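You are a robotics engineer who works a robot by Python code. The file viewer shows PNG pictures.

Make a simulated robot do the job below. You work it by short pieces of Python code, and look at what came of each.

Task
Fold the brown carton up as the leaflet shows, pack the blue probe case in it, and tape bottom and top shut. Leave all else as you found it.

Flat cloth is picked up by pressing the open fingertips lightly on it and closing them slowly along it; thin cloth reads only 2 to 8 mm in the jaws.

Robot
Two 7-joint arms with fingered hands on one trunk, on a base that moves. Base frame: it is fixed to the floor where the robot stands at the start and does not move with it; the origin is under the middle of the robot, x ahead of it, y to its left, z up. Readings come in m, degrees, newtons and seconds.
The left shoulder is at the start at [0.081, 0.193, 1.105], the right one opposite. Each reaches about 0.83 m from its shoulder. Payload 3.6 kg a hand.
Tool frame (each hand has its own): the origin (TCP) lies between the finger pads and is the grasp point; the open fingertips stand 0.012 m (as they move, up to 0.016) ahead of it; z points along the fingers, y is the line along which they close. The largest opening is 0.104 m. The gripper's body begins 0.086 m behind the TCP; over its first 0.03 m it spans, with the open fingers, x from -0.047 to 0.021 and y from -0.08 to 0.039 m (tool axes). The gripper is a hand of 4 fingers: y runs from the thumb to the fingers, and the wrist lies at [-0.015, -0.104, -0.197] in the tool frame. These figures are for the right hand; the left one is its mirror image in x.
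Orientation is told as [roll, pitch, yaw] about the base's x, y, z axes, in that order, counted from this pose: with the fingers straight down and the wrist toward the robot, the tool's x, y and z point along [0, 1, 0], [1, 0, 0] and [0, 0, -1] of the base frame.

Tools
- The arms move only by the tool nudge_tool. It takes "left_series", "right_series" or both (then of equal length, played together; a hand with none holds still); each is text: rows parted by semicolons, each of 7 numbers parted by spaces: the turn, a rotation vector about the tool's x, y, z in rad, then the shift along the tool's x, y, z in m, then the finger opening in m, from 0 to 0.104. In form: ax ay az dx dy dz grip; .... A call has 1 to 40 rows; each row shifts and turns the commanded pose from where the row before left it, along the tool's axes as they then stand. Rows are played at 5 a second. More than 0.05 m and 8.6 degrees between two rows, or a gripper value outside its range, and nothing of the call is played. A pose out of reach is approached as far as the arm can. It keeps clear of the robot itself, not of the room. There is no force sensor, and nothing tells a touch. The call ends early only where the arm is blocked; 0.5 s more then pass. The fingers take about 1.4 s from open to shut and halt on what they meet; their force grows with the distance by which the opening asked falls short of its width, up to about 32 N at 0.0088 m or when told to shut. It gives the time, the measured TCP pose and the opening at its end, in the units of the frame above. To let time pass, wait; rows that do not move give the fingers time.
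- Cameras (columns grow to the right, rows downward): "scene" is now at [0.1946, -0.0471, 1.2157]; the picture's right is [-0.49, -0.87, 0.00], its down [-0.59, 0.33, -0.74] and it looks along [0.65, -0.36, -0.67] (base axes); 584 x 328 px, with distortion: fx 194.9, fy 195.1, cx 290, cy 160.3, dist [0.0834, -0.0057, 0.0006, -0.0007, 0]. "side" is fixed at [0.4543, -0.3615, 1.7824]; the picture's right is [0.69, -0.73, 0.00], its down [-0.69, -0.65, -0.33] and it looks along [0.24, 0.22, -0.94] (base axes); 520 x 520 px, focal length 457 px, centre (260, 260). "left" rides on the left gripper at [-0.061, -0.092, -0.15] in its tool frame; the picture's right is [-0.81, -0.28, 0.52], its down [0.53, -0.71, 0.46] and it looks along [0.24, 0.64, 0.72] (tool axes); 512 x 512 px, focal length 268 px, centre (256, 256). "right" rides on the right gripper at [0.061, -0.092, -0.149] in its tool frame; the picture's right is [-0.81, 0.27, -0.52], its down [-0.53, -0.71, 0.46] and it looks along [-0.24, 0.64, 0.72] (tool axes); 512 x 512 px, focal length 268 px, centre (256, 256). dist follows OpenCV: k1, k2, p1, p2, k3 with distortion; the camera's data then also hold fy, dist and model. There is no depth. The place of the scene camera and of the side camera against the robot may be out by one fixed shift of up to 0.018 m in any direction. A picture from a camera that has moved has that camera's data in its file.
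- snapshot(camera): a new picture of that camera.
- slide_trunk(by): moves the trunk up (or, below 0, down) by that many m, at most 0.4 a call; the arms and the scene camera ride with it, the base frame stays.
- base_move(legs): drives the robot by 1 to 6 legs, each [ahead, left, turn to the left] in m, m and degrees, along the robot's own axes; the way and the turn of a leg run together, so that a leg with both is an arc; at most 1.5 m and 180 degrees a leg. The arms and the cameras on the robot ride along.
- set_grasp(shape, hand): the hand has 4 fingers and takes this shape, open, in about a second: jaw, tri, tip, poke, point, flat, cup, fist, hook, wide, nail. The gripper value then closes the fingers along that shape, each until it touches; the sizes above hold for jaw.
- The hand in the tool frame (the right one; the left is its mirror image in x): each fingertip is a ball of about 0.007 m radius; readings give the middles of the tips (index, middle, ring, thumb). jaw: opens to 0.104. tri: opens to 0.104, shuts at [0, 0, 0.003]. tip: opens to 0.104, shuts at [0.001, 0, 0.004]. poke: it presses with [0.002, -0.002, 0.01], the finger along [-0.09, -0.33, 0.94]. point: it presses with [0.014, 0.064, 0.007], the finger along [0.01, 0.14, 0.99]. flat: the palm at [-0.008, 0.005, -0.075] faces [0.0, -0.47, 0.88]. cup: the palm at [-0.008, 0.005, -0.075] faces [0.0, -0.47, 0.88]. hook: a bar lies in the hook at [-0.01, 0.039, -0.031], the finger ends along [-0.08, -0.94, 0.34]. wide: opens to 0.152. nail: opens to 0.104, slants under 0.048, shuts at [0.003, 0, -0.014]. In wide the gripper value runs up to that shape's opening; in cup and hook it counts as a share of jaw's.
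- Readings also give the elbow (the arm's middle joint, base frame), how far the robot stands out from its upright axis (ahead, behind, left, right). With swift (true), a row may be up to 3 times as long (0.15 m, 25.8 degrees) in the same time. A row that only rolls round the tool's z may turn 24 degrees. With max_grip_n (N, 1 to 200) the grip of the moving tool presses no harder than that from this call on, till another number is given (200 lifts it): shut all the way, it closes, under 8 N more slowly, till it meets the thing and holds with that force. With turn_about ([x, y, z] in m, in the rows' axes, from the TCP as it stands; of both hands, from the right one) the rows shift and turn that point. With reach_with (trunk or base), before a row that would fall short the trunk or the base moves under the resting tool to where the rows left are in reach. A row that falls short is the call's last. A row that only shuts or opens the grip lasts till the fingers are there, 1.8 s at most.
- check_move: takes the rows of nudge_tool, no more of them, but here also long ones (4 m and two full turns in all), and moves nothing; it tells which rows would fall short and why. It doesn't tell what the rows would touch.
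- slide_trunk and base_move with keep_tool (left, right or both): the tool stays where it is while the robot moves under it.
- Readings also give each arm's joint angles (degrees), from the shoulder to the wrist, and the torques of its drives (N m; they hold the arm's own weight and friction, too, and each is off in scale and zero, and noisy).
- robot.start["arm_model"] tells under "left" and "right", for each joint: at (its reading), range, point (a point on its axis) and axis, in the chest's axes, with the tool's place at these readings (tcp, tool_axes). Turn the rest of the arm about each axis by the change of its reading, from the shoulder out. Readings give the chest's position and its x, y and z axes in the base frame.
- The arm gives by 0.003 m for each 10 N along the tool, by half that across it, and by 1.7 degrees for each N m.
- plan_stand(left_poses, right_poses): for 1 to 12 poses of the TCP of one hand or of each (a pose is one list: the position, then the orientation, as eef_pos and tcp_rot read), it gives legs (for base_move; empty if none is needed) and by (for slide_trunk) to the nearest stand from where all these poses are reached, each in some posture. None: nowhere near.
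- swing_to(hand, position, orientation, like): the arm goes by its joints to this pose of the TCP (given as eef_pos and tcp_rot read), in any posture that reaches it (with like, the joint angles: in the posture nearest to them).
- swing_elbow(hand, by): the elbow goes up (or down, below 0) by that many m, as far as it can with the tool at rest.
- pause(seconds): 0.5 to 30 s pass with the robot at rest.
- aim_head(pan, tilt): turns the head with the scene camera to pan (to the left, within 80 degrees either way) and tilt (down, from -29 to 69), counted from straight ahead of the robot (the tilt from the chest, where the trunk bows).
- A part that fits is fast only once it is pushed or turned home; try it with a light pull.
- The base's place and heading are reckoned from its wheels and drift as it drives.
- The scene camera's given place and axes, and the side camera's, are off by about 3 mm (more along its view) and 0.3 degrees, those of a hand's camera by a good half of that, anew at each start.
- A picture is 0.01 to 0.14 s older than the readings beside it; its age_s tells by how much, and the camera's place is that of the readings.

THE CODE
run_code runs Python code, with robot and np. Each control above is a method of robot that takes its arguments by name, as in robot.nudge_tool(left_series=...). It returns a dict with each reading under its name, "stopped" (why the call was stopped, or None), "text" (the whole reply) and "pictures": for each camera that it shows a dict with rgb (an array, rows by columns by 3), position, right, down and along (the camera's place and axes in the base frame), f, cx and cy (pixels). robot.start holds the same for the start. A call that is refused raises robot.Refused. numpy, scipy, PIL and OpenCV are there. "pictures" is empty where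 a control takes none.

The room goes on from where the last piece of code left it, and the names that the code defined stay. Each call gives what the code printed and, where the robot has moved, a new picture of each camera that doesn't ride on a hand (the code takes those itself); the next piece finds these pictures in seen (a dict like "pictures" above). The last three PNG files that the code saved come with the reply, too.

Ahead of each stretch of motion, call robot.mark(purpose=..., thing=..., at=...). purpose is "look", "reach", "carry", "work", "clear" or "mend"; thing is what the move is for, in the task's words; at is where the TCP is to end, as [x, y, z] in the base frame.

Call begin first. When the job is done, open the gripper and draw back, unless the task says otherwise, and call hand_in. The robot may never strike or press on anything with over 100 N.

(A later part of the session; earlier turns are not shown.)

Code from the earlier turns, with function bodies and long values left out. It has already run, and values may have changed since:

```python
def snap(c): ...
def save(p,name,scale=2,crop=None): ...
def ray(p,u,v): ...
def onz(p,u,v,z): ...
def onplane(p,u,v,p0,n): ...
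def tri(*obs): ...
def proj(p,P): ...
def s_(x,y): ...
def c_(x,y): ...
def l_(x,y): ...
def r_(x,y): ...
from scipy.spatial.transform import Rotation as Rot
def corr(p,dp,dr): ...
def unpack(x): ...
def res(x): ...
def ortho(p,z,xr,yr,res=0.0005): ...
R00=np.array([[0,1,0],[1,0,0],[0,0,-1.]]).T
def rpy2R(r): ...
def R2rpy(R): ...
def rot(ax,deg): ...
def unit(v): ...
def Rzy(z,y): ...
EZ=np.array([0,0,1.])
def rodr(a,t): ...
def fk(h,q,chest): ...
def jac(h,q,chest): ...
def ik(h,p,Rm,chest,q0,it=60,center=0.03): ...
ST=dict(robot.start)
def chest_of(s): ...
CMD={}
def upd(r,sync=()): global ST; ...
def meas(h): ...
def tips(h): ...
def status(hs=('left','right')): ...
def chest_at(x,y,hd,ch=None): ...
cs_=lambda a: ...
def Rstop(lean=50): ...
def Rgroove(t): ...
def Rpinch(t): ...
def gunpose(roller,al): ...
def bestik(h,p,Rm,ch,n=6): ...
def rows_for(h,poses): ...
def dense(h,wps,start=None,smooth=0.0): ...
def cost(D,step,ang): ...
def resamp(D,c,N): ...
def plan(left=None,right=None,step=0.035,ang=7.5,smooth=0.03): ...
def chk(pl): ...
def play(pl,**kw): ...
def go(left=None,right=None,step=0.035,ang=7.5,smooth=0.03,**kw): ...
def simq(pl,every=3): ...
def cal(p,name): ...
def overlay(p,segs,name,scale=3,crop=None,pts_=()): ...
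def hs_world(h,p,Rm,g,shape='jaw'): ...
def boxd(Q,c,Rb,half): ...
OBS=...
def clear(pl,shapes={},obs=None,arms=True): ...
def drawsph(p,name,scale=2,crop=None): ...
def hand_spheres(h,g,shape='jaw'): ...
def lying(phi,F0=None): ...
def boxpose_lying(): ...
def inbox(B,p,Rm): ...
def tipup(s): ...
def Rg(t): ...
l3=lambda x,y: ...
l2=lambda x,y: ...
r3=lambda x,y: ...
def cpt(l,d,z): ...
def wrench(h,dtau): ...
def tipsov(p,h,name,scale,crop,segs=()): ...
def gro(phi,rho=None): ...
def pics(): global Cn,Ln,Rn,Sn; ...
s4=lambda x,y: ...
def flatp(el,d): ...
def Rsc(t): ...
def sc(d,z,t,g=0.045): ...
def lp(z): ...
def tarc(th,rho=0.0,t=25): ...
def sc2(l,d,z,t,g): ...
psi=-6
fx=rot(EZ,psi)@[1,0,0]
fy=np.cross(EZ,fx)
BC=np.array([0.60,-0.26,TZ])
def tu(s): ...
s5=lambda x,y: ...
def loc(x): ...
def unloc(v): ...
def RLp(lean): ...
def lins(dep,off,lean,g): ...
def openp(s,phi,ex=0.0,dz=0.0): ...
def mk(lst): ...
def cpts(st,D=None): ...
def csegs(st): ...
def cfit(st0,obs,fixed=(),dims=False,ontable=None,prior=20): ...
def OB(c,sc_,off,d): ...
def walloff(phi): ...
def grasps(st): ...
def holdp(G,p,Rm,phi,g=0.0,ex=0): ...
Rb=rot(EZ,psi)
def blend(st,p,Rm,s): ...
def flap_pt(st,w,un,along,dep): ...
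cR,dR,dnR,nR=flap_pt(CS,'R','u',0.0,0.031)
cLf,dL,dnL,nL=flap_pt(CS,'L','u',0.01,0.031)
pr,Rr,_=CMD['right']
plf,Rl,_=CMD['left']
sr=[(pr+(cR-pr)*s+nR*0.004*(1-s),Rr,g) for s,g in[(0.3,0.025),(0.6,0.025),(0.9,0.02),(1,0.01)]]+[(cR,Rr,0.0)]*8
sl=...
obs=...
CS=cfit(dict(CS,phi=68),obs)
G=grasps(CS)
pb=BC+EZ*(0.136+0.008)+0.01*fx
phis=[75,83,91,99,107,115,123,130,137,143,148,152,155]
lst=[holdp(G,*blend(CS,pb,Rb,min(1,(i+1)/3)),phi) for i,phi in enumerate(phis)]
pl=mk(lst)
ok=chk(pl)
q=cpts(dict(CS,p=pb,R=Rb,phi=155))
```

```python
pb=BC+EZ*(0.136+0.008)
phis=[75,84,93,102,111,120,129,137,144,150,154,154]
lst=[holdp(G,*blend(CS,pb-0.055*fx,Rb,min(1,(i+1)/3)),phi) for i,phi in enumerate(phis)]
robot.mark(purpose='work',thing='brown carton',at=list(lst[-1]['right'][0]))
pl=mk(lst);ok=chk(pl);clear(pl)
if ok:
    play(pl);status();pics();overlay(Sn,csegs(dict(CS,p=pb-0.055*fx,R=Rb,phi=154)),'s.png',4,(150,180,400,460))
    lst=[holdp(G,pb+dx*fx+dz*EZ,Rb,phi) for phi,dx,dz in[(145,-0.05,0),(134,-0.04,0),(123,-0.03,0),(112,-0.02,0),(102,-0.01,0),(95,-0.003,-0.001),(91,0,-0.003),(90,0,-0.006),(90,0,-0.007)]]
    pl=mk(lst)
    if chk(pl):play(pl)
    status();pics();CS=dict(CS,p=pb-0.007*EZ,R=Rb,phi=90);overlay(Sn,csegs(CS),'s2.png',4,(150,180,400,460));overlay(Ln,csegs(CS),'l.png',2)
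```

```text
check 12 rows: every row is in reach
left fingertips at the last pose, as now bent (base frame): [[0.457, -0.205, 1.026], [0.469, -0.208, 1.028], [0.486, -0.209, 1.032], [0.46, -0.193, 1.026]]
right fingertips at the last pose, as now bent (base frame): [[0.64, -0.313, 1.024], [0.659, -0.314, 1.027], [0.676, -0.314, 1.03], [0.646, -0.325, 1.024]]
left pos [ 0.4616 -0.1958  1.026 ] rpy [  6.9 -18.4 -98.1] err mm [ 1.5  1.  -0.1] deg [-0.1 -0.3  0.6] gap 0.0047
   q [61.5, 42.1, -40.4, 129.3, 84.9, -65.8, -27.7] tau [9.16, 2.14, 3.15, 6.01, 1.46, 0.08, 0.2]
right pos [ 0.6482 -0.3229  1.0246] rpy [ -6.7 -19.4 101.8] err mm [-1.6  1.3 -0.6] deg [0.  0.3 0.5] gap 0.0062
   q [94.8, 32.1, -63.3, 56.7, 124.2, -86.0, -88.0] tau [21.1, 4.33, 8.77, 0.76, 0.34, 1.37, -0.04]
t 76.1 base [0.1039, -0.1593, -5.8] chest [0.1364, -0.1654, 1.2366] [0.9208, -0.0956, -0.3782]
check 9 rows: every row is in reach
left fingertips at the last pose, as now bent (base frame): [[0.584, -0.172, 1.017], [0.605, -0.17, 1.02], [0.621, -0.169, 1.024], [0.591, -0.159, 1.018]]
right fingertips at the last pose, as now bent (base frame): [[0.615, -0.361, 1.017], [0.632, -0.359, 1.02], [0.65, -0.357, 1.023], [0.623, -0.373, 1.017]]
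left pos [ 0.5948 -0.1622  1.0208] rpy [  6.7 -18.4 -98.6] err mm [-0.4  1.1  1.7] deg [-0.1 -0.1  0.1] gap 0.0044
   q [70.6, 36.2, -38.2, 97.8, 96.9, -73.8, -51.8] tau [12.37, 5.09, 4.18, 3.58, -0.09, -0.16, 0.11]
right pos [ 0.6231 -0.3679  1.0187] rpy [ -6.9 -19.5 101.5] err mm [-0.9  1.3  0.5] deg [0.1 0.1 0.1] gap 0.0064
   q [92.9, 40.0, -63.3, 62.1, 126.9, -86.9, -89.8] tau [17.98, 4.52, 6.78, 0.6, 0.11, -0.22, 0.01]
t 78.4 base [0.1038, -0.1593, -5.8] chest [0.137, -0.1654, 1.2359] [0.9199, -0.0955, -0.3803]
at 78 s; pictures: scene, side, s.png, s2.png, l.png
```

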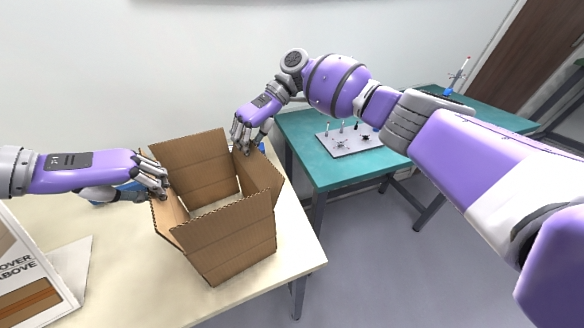

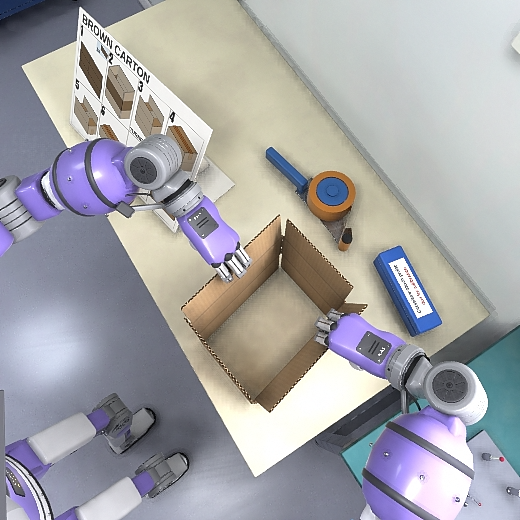

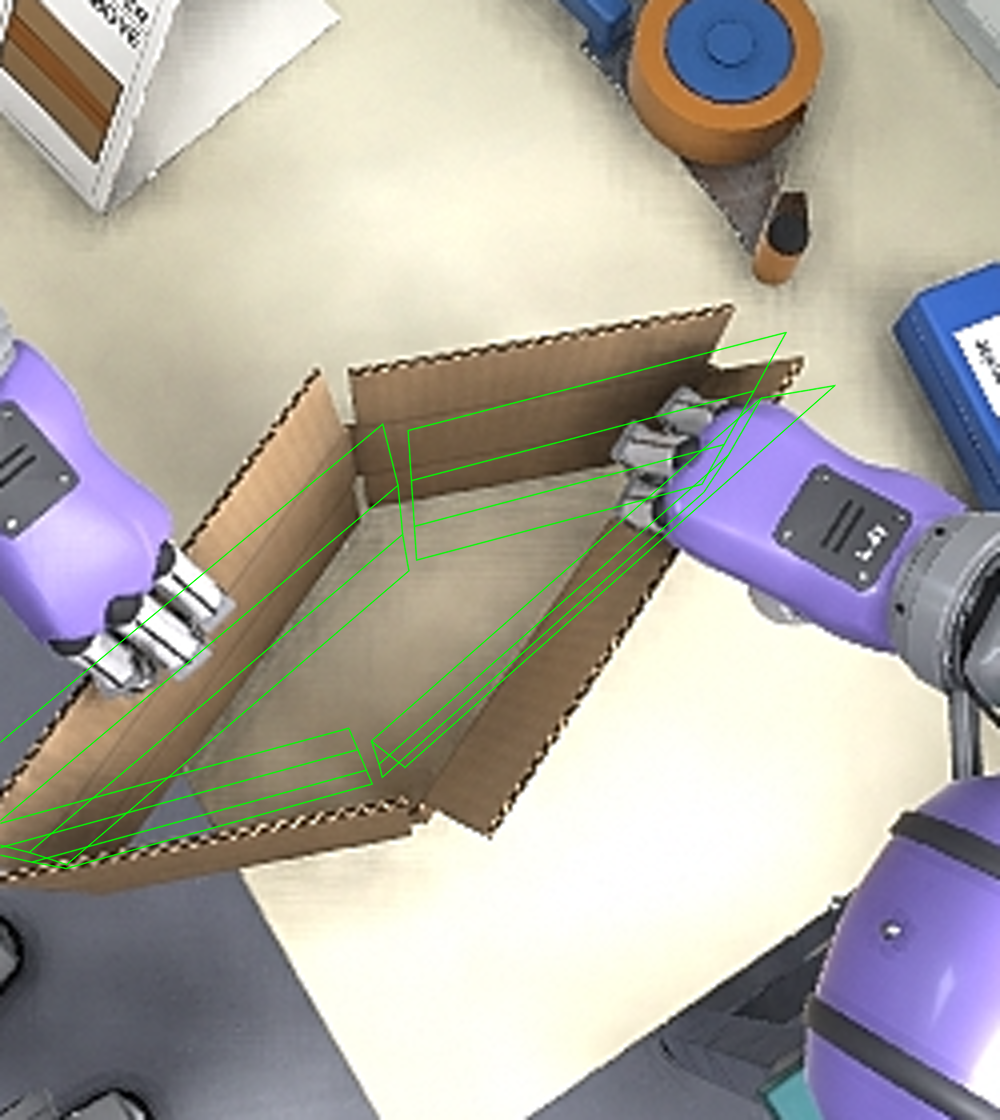

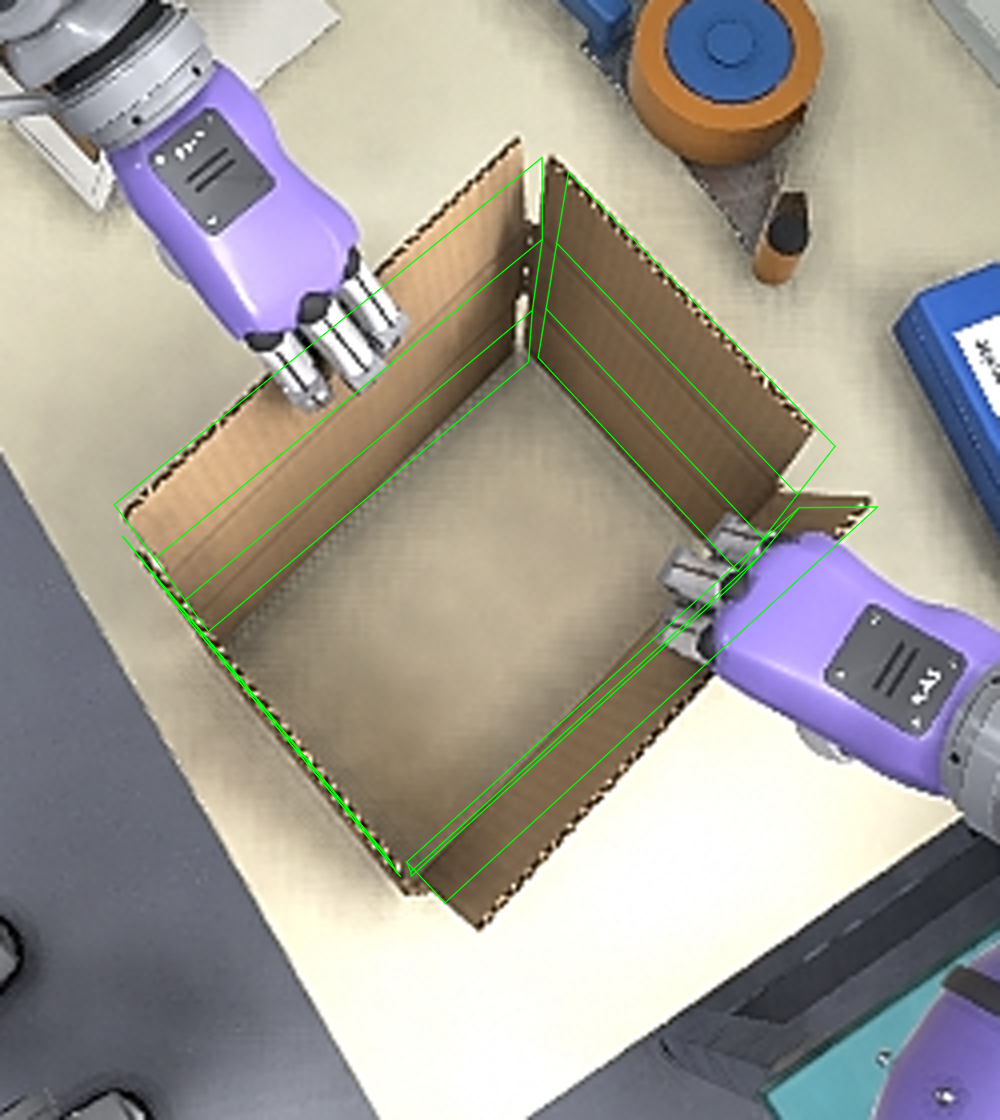

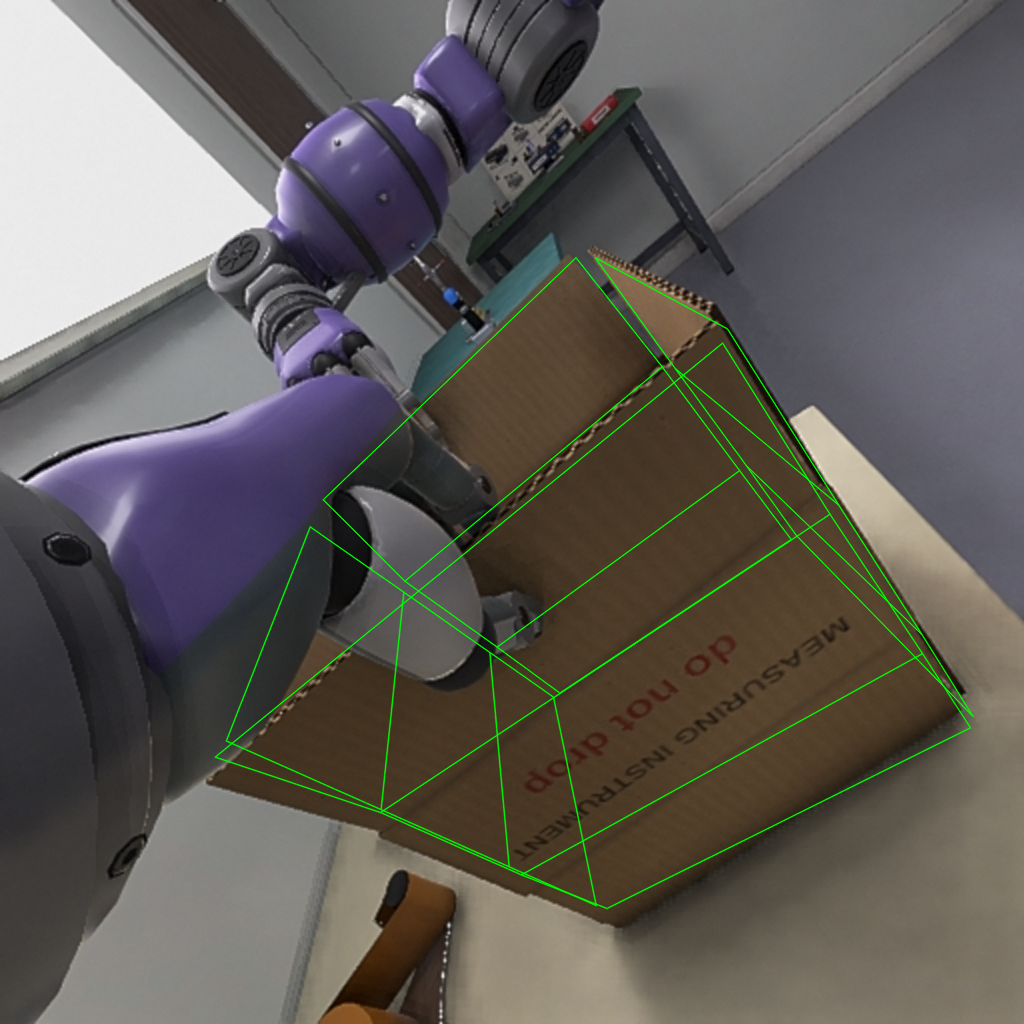

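```python
plf,Rl,_=CMD['left'];pr,Rr,_=CMD['right']
a=plf-0.008*fx+0.001*EZ;b=pr+0.008*fx
robot.mark(purpose='work',thing='brown carton',at=list(b))
play({'left':[(a,Rl,0.0),(a,Rl,0.025)],'right':[(b,Rr,0.0),(b,Rr,0.025)]})
RLf=rot(EZ,psi-45)@R00;RRn=rot(fx,8)@rot(EZ,psi+90)@R00
pl=plan(left=[(a-0.05*Rl[:,2],None,0.025),(BC+0.10*fx+0.02*fy+EZ*0.32,RLf,0.0)],right=[(b-0.05*Rr[:,2],None,0.025),(BC-0.11*fx-0.03*fy+EZ*0.32,RRn,0.0)],step=0.03)
robot.mark(purpose='clear',thing='brown carton',at=list(pl['right'][-1][0]))
ok=chk(pl);clear(pl)
if ok:
    play(pl);upd(robot.set_grasp(shape='poke',hand='left'));upd(robot.set_grasp(shape='poke',hand='right'))
status();pics();overlay(Sn,csegs(CS),'s.png',4,(150,180,400,460));save(Ln,'l.png',2);save(Rn,'r.png',2)
```

```text
check 9 rows: every row is in reach
left fingertips at the last pose, as now bent (base frame): [[0.709, -0.268, 1.095], [0.722, -0.257, 1.095], [0.735, -0.248, 1.099], [0.689, -0.233, 1.096]]
right fingertips at the last pose, as now bent (base frame): [[0.484, -0.257, 1.098], [0.501, -0.259, 1.098], [0.517, -0.261, 1.102], [0.486, -0.297, 1.093]]
left pos [ 0.7022 -0.2503  1.0998] rpy [  0.1  -0.2 -51.2] err mm [0.7 0.3 0.8] deg [-0.1 -0.2 -0.2] gap 0.0001
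   q [99.4, 14.3, -54.3, 74.9, 63.6, -79.8, 5.3] tau [17.64, -0.89, 4.44, 4.07, 0.19, 0.46, 0.14]
right pos [ 0.4867 -0.2762  1.0997] rpy [ 0.  -8.2 84. ] err mm [-0.8  2.1  0.7] deg [ 0.2 -0.  -0. ] gap 0.0001
   q [101.6, 55.8, -67.1, 118.0, 113.3, -65.4, -30.8] tau [13.54, 1.75, 9.05, -0.34, 0.38, 0.66, 0.09]
t 85.7 base [0.1039, -0.1593, -5.8] chest [0.1369, -0.1653, 1.2353] [0.9205, -0.0956, -0.3789]
at 86 s; pictures: scene, side, s.png, l.png, r.png
```

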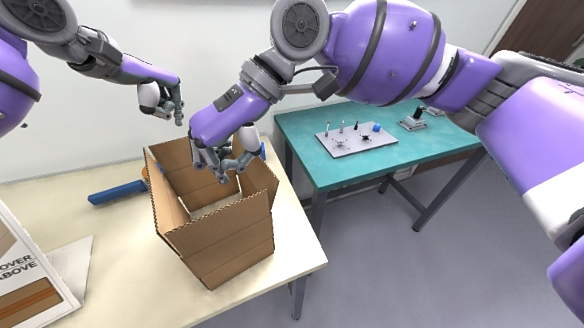

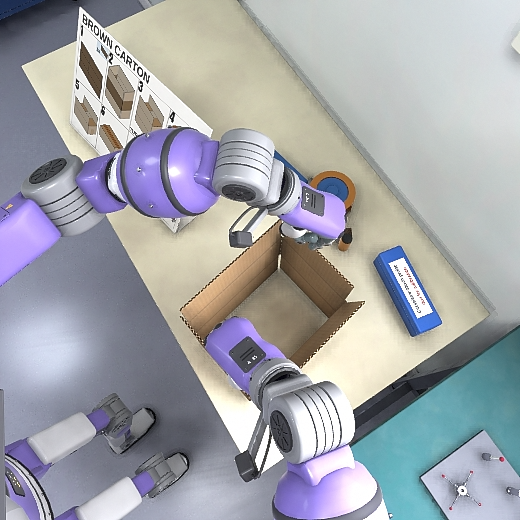

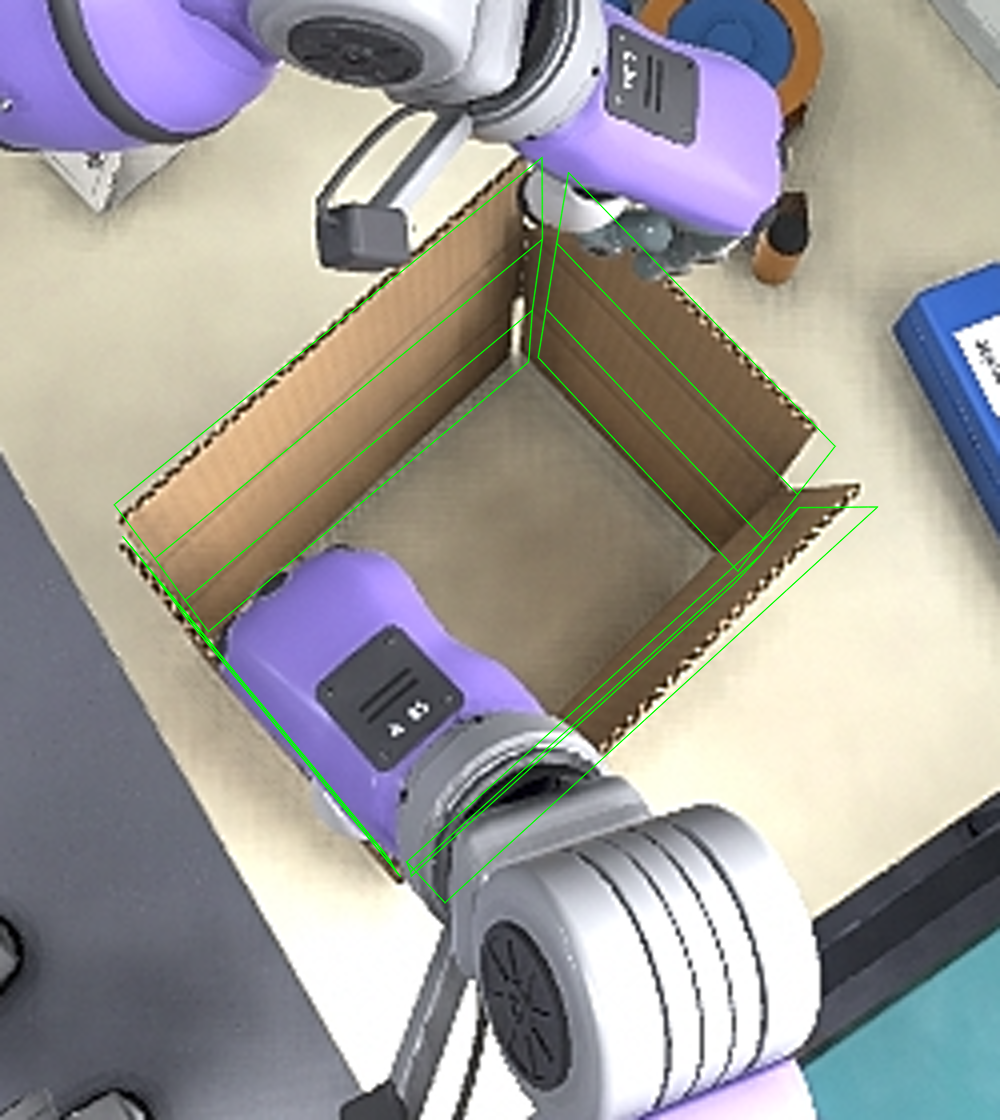

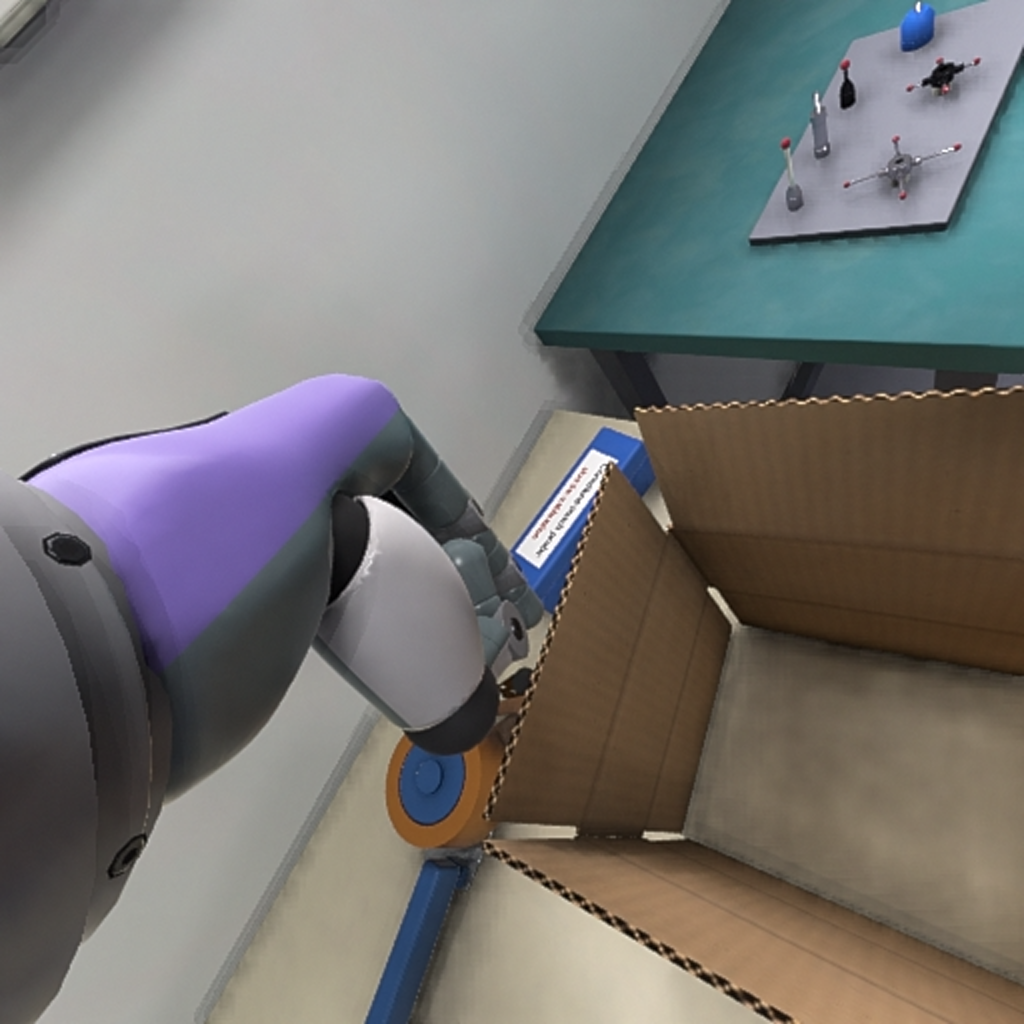

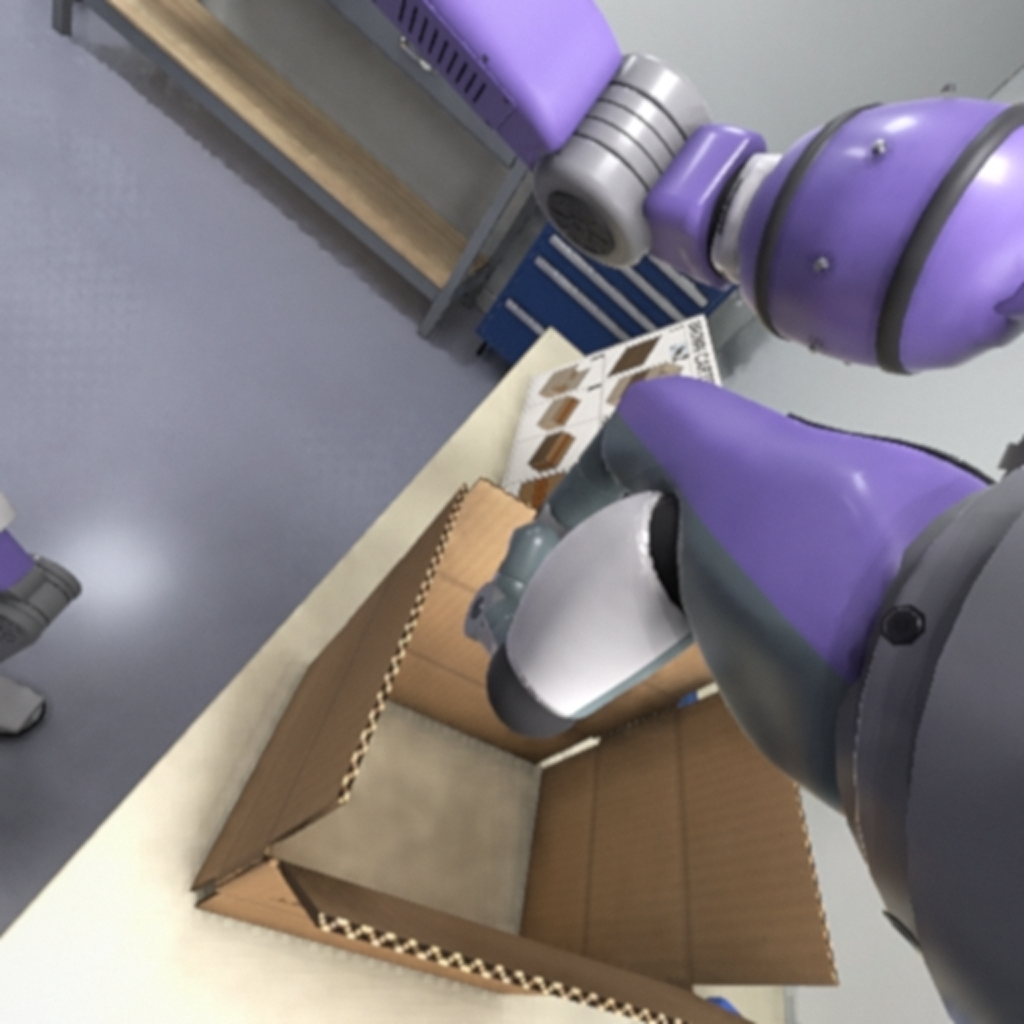

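```python
obs=OB(Sn,4,(150,180),dict(Fu0=(816,427),Ru1=(860,487),Lu1=(119,519),Nu0=(123,540),Nu1=(400,880)))
obs+=OB(Ln,2,(0,0),dict(Fu0=(609,464),Fu1=(487,818),Lu0=(484,848),Ru1=(637,408),Fd0=(731,628),Fd1=(682,832),Rd1=(741,623)))
obs+=OB(Rn,2,(0,0),dict(Nu0=(465,487),Nu1=(339,801),Ru0=(319,926),Lu1=(480,479),Nd1=(192,888),Rd0=(197,906),Fu0=(839,984),Nd0=(310,664)))
CS=cfit(dict(CS,phi=88),obs,dims=True)
print(ST['left_fingertips'],ST['right_fingertips'])
def flapbox(st,k,D=None):
    q=cpts(st);a,b,c=q[k[0]+k[1]+'h0'],q[k[0]+k[1]+'h1'],q[k+'0'];u=unit(b-a);v=unit(c-a)
    return ((b+c)/2,np.stack([u,v,np.cross(u,v)],1),np.array([np.linalg.norm(b-a)/2,np.linalg.norm(c-a)/2,0.002]))
def hinge(st,k):
    q=cpts(st);a,b=q[k+'h0'],q[k+'h1'];d=unit(b-a);up=st['R'][:,2]*(1 if k[1]=='u' else -1);n=np.cross(d,st['R'][:,2])
    return (a+b)/2-0.002*n,d,up,n
def ballon(st,k,th,r,al=0.0,off=0.0095):
    c0,d,up,n=hinge(st,k);c,s=cs_(th);u=c*up-s*n;m=c*n+s*up
    return c0+al*d+r*u+off*m
TIP={'left':np.array([-0.0022,0.001,0.003]),'right':np.array([0.0022,0.001,0.003])}
def foldpose(h,st,k,th,Rm,al=0.0,r0=0.069,off=0.0095):
    return ballon(st,k,th,r0-0.007*np.radians(max(th,0)),al,off)-Rm@TIP[h],Rm,0.0
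Rb=CS['R'];yb=Rot.from_matrix(Rb).as_euler('xyz',degrees=True)[2]
RLf=rot(EZ,yb-50)@R00;RRn=rot(EZ,yb+85)@R00
ths=[0,6,14,24,35,47,59,71,83,94,104,113,121,127]
pl={'left':[foldpose('left',CS,'Fu',t,RLf,0.0) for t in ths],'right':[foldpose('right',CS,'Nu',t,RRn,0.01) for t in ths]}
ob={k:flapbox(CS,k) for k in('Lu','Ru')};chk(pl);clear(pl,obs=ob)
for t,a,b in zip(ths,pl['left'],pl['right']):
    st=dict(CS,b=dict(CS['b'],Fu=-t,Nu=-t));o=[]
    for h,k,x in(('left','Fu',a),('right','Nu',b)):
        c,r=hs_world(h,*x,'poke');dd=boxd(c,*flapbox(st,k))-r;o+=[round(float(dd[0]),4),round(float(dd[2:].min()),4),int(dd[2:].argmin()+2)]
    print(t,o)
```

```text
p [ 0.5978 -0.2549  0.9154] loc [-0.0027  0.0048  0.9154] rpy [ 0.1 -0.  -2.7] phi 88.1 {'Ru': 18.1, 'Rd': 0.8, 'Fu': 0.7, 'Fd': -0.2, 'Lu': 2.3, 'Ld': -1.8, 'Nu': 0.6, 'Nd': 2.6}
res px [('Lu1', 1.7), ('Nu0', 2.7), ('Nu1', 6.9), ('Ru1', 1.7), ('Nu1', 2.1), ('Fu0', 2.5)] rms 2.0 lowest 0.7802
{'L': np.float64(0.239816437131438), 'W': np.float64(0.16820808995998243), 'hl': np.float64(0.05136679559483356), 'hs': np.float64(0.04656374881282709), 'f': np.float64(0.08360614112097876), 't': 0.004, 'ins': 0.003}
[[-0.0021, 0.001, 0.0025], [0.0087, -0.0037, -0.0468], [0.0249, -0.0066, -0.0549], [-0.0063, -0.0032, -0.0409]] [[0.0005, 0.0047, 0.0044], [-0.0091, -0.0031, -0.0457], [-0.0246, -0.0072, -0.049], [0.011, 0.0008, -0.0373]]
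check 14 rows: every row is in reach
left fingertips at the last pose, as now bent (base frame): [[0.669, -0.255, 0.938], [0.675, -0.245, 0.988], [0.686, -0.233, 0.996], [0.664, -0.255, 0.982]]
right fingertips at the last pose, as now bent (base frame): [[0.527, -0.258, 0.936], [0.536, -0.268, 0.986], [0.551, -0.275, 0.99], [0.517, -0.261, 0.979]]
  clear ('left', 'Lu') 0.000 row 13 sphere 24
  clear ('left', 'Ru') 0.054 row 13 sphere 2
  clear ('right', 'Lu') 0.057 row 13 sphere 2
  clear ('right', 'Ru') 0.008 row 13 sphere 24
  clear ('l', 'r') 0.035 row 12 sphere (26, 19)
0 [-0.0, 0.0205, 15, -0.0018, 0.0133, 2]
6 [-0.0, 0.0206, 15, -0.0018, 0.0137, 2]
14 [0.0, 0.0212, 15, -0.0017, 0.0147, 2]
24 [0.0, 0.0226, 15, -0.0016, 0.0166, 2]
35 [0.0001, 0.025, 15, -0.0014, 0.0195, 2]
47 [0.0001, 0.0285, 15, -0.0011, 0.0233, 2]
59 [0.0002, 0.0327, 15, -0.0007, 0.0277, 2]
71 [0.0003, 0.0374, 15, -0.0003, 0.0317, 2]
83 [0.0004, 0.0369, 2, 0.0002, 0.0342, 2]
94 [0.0005, 0.0337, 2, 0.0007, 0.0351, 2]
104 [0.0006, 0.0296, 2, 0.0011, 0.0348, 2]
113 [0.0007, 0.025, 2, 0.0014, 0.0335, 2]
121 [0.0008, 0.0204, 2, 0.0017, 0.0316, 2]
127 [0.0008, 0.0167, 2, 0.0019, 0.0297, 2]
at 86 s; pictures: scene, side
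```

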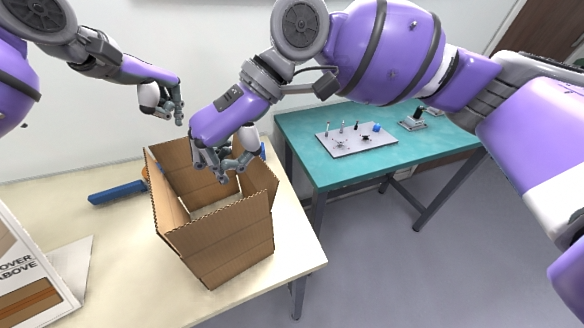

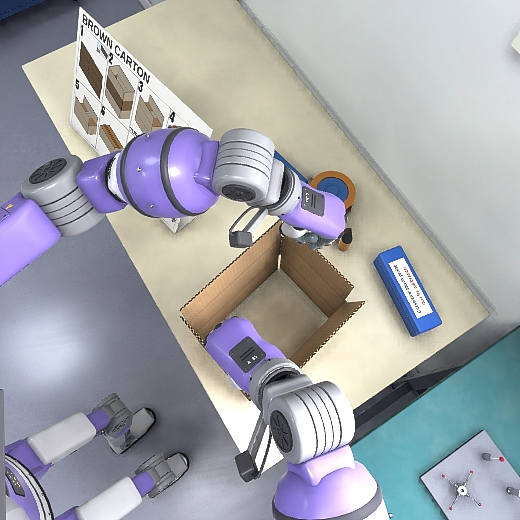

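```python
RLf=rot(EZ,yb-40)@R00
BI={'left':np.array([0.0005,0,0.0005]),'right':np.array([-0.001,0.0015,0.0005])}
def fp(h,k,t,Rm,al=0,**kw):
    p,Rm,g=foldpose(h,CS,k,t,Rm,al,**kw);return p-BI[h],Rm,g
a=fp('left','Fu',-0.7,RLf,off=0.017);b=fp('right','Nu',-0.6,RRn,0.008,off=0.017)
robot.mark(purpose='reach',thing='brown carton',at=list(a[0]))
pl=plan(left=[(a[0]+0.04*EZ+0.004*fx,RLf,0.0),a],right=[(b[0]+0.04*EZ-0.004*fx,RRn,0.0),b],step=0.025,smooth=0.015)
ob={k:flapbox(CS,k) for k in('Lu','Ru','Fu','Nu')};ok=chk(pl);clear(pl,obs=ob)
ths=[-0.6,4,11,20,30,41,52,63,74,85,95,105,114,121]
pl2={'left':[fp('left','Fu',t,RLf) for t in ths],'right':[fp('right','Nu',t,RRn,0.008) for t in ths]}
if ok:
    play(pl)
    robot.mark(purpose='work',thing='brown carton',at=list(pl2['left'][-1][0]))
    if chk(pl2): play({h:v[:7] for h,v in pl2.items()})
status();pics();CS1=dict(CS,b=dict(CS['b'],Fu=-52,Nu=-52))
overlay(Sn,csegs(CS1),'s.png',4,(150,180,400,460));overlay(Ln,csegs(CS1),'l.png',2);overlay(Rn,csegs(CS1),'r.png',2)
```

```text
check 4 rows: every row is in reach
left fingertips at the last pose, as now bent (base frame): [[0.735, -0.261, 1.03], [0.739, -0.249, 1.08], [0.747, -0.235, 1.088], [0.729, -0.261, 1.074]]
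right fingertips at the last pose, as now bent (base frame): [[0.462, -0.253, 1.029], [0.471, -0.262, 1.079], [0.486, -0.269, 1.083], [0.452, -0.255, 1.072]]
  clear ('left', 'Fu') 0.007 row 3 sphere 0
  clear ('right', 'Nu') 0.002 row 3 sphere 1
check 14 rows: every row is in reach
left fingertips at the last pose, as now bent (base frame): [[0.666, -0.255, 0.942], [0.67, -0.243, 0.992], [0.678, -0.23, 1.0], [0.66, -0.255, 0.986]]
right fingertips at the last pose, as now bent (base frame): [[0.528, -0.265, 0.943], [0.54, -0.268, 0.992], [0.555, -0.274, 1.0], [0.525, -0.265, 0.986]]
left pos [ 0.675  -0.2537  1.0115] rpy [  0.   -0.2 -42.6] err mm [0.5 1.2 0.5] deg [-0.1 -0.1  0.1] gap 0.0001
   q [89.1, 17.8, -59.4, 87.2, 51.6, -75.4, 21.5] tau [14.72, -2.05, 3.87, 4.13, 0.81, -0.28, -0.04]
right pos [ 0.523  -0.2632  1.0134] rpy [ 0.2 -0.2 82.3] err mm [-0.6  0.4  2.5] deg [0.2 0.2 0. ] gap 0.0001
   q [98.3, 47.2, -75.7, 110.8, 99.9, -63.9, -29.3] tau [14.09, 2.25, 8.79, 0.1, -0.38, 0.89, 0.03]
t 88.9 base [0.1039, -0.1593, -5.8] chest [0.1373, -0.1663, 1.2353] [0.9198, -0.0956, -0.3805]
at 89 s; pictures: scene, side, s.png, l.png, r.png
```

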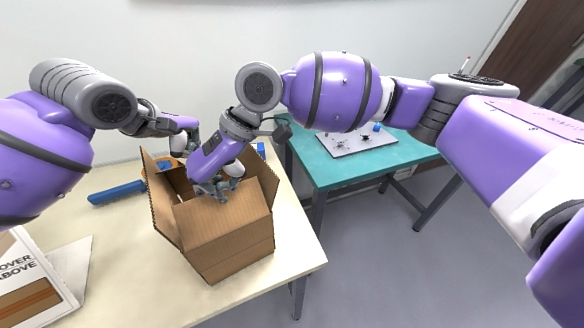

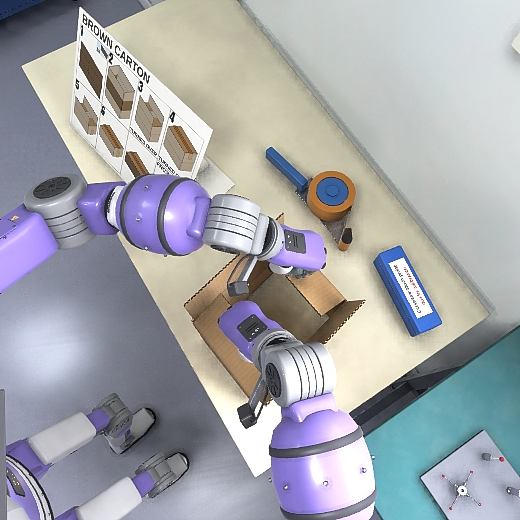

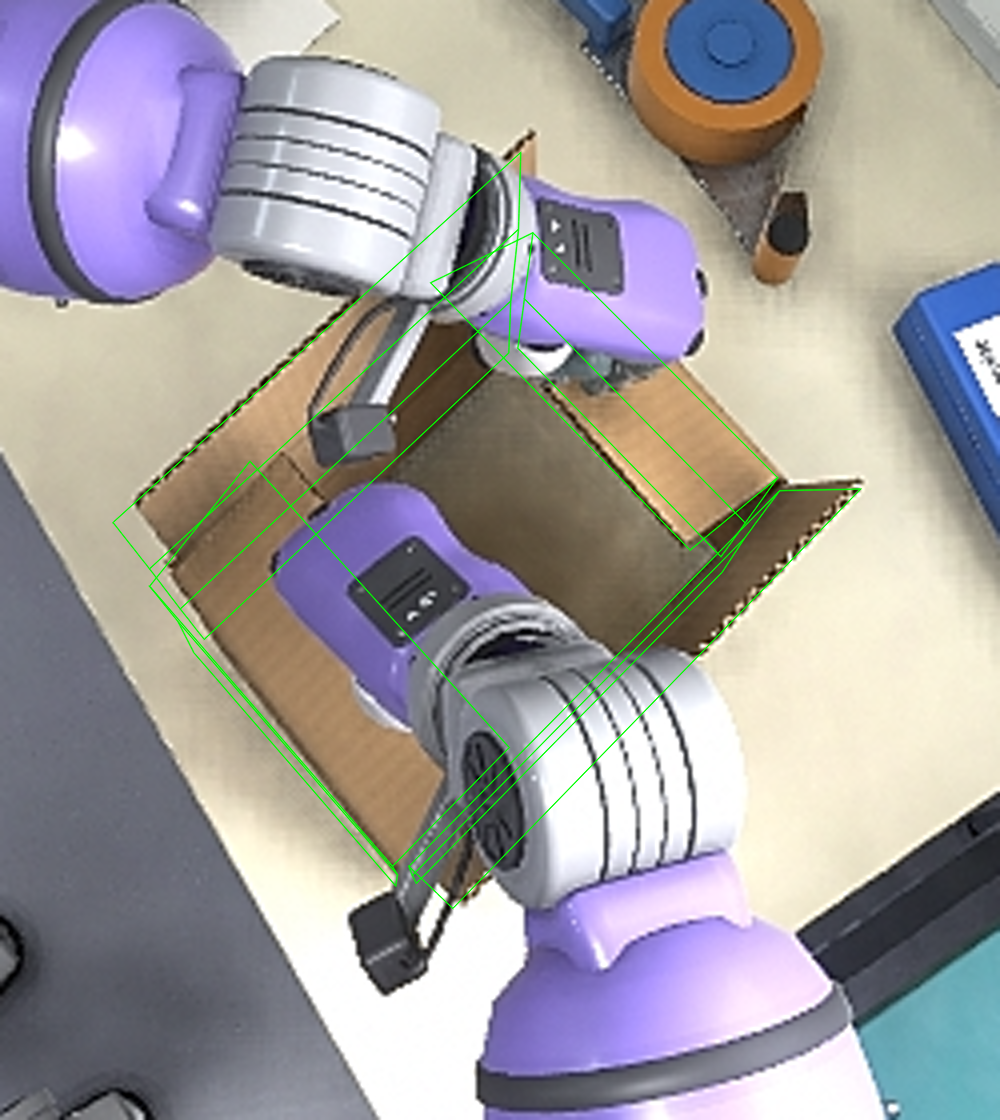

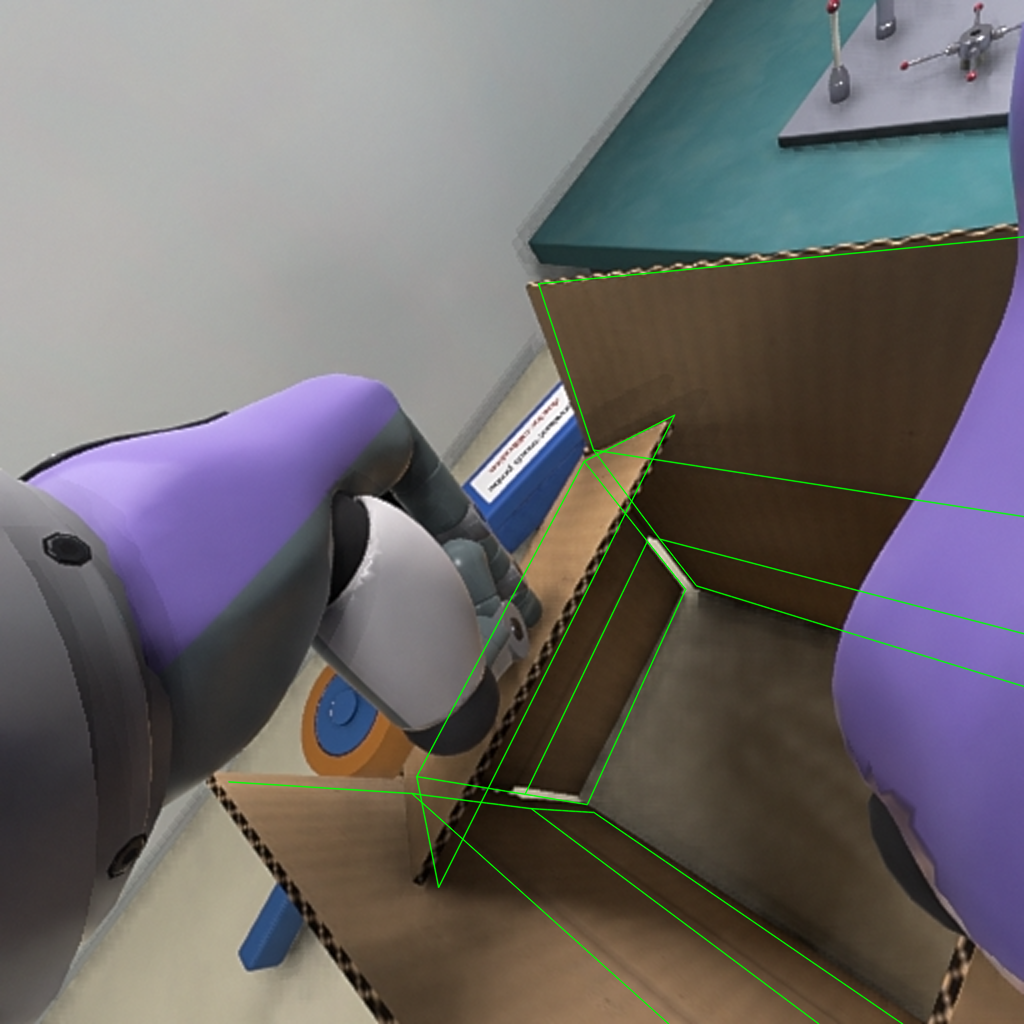

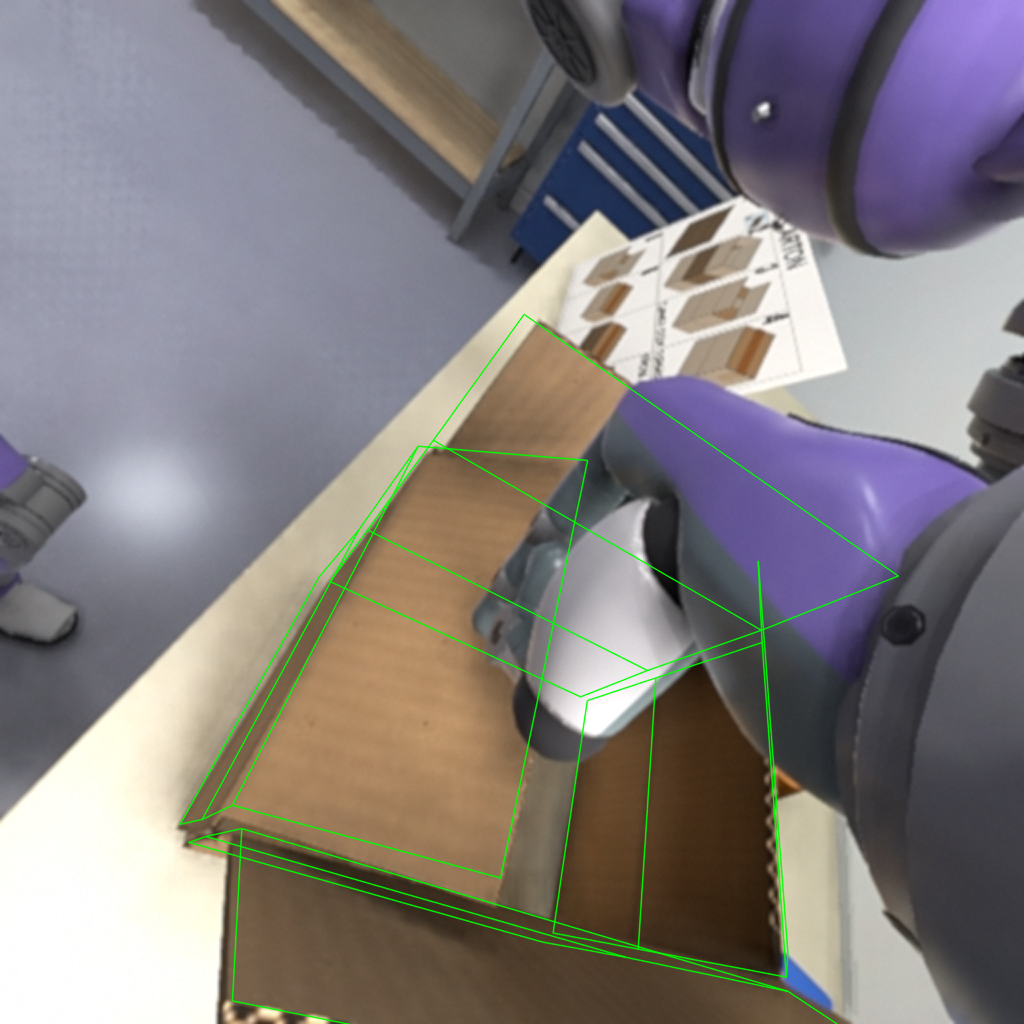

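```python
CS2=dict(CS,p=CS['p']+0.004*fx)
def fp(h,k,t,Rm,al=0,st=None,**kw):
    p,Rm,g=foldpose(h,st or CS,k,t,Rm,al,**kw);return p-BI[h],Rm,g
ths=[62,72,82,91,100,108,115,121];sh=[0.001,0.002,0.003,0.004,0.004,0.004,0.004,0.004]
pl2={'left':[fp('left','Fu',t,RLf,-s) for t,s in zip(ths,sh)],'right':[fp('right','Nu',t,RRn,0.008-s) for t,s in zip(ths,sh)]}
play({h:v[:4] for h,v in pl2.items()})
status();pics();CS1=dict(CS,b=dict(CS['b'],Fu=-91,Nu=-91))
overlay(Sn,csegs(CS1),'s.png',4,(150,180,400,460));overlay(Ln,csegs(CS1),'l.png',2);overlay(Rn,csegs(CS1),'r.png',2)
```

```text
left pos [ 0.6599 -0.2571  0.9753] rpy [ -0.2  -0.2 -42.7] err mm [0.2 0.6 1.9] deg [-0.3 -0.   0. ] gap 0.0001
   q [84.4, 18.6, -61.1, 89.8, 47.9, -72.8, 23.4] tau [14.06, -0.77, 4.09, 4.17, 0.29, 0.05, 0.05]
right pos [ 0.5382 -0.2598  0.9765] rpy [ 0.1 -0.2 82.2] err mm [-0.2  1.   3.2] deg [ 0.2  0.1 -0.1] gap 0.0001
   q [95.5, 44.9, -78.5, 106.1, 97.8, -60.4, -33.1] tau [13.87, 2.46, 7.87, 0.75, -0.11, 0.6, -0.01]
t 90.2 base [0.1038, -0.1593, -5.8] chest [0.1347, -0.1643, 1.236] [0.9205, -0.0956, -0.379]
at 90 s; pictures: scene, side, s.png, l.png, r.png
```

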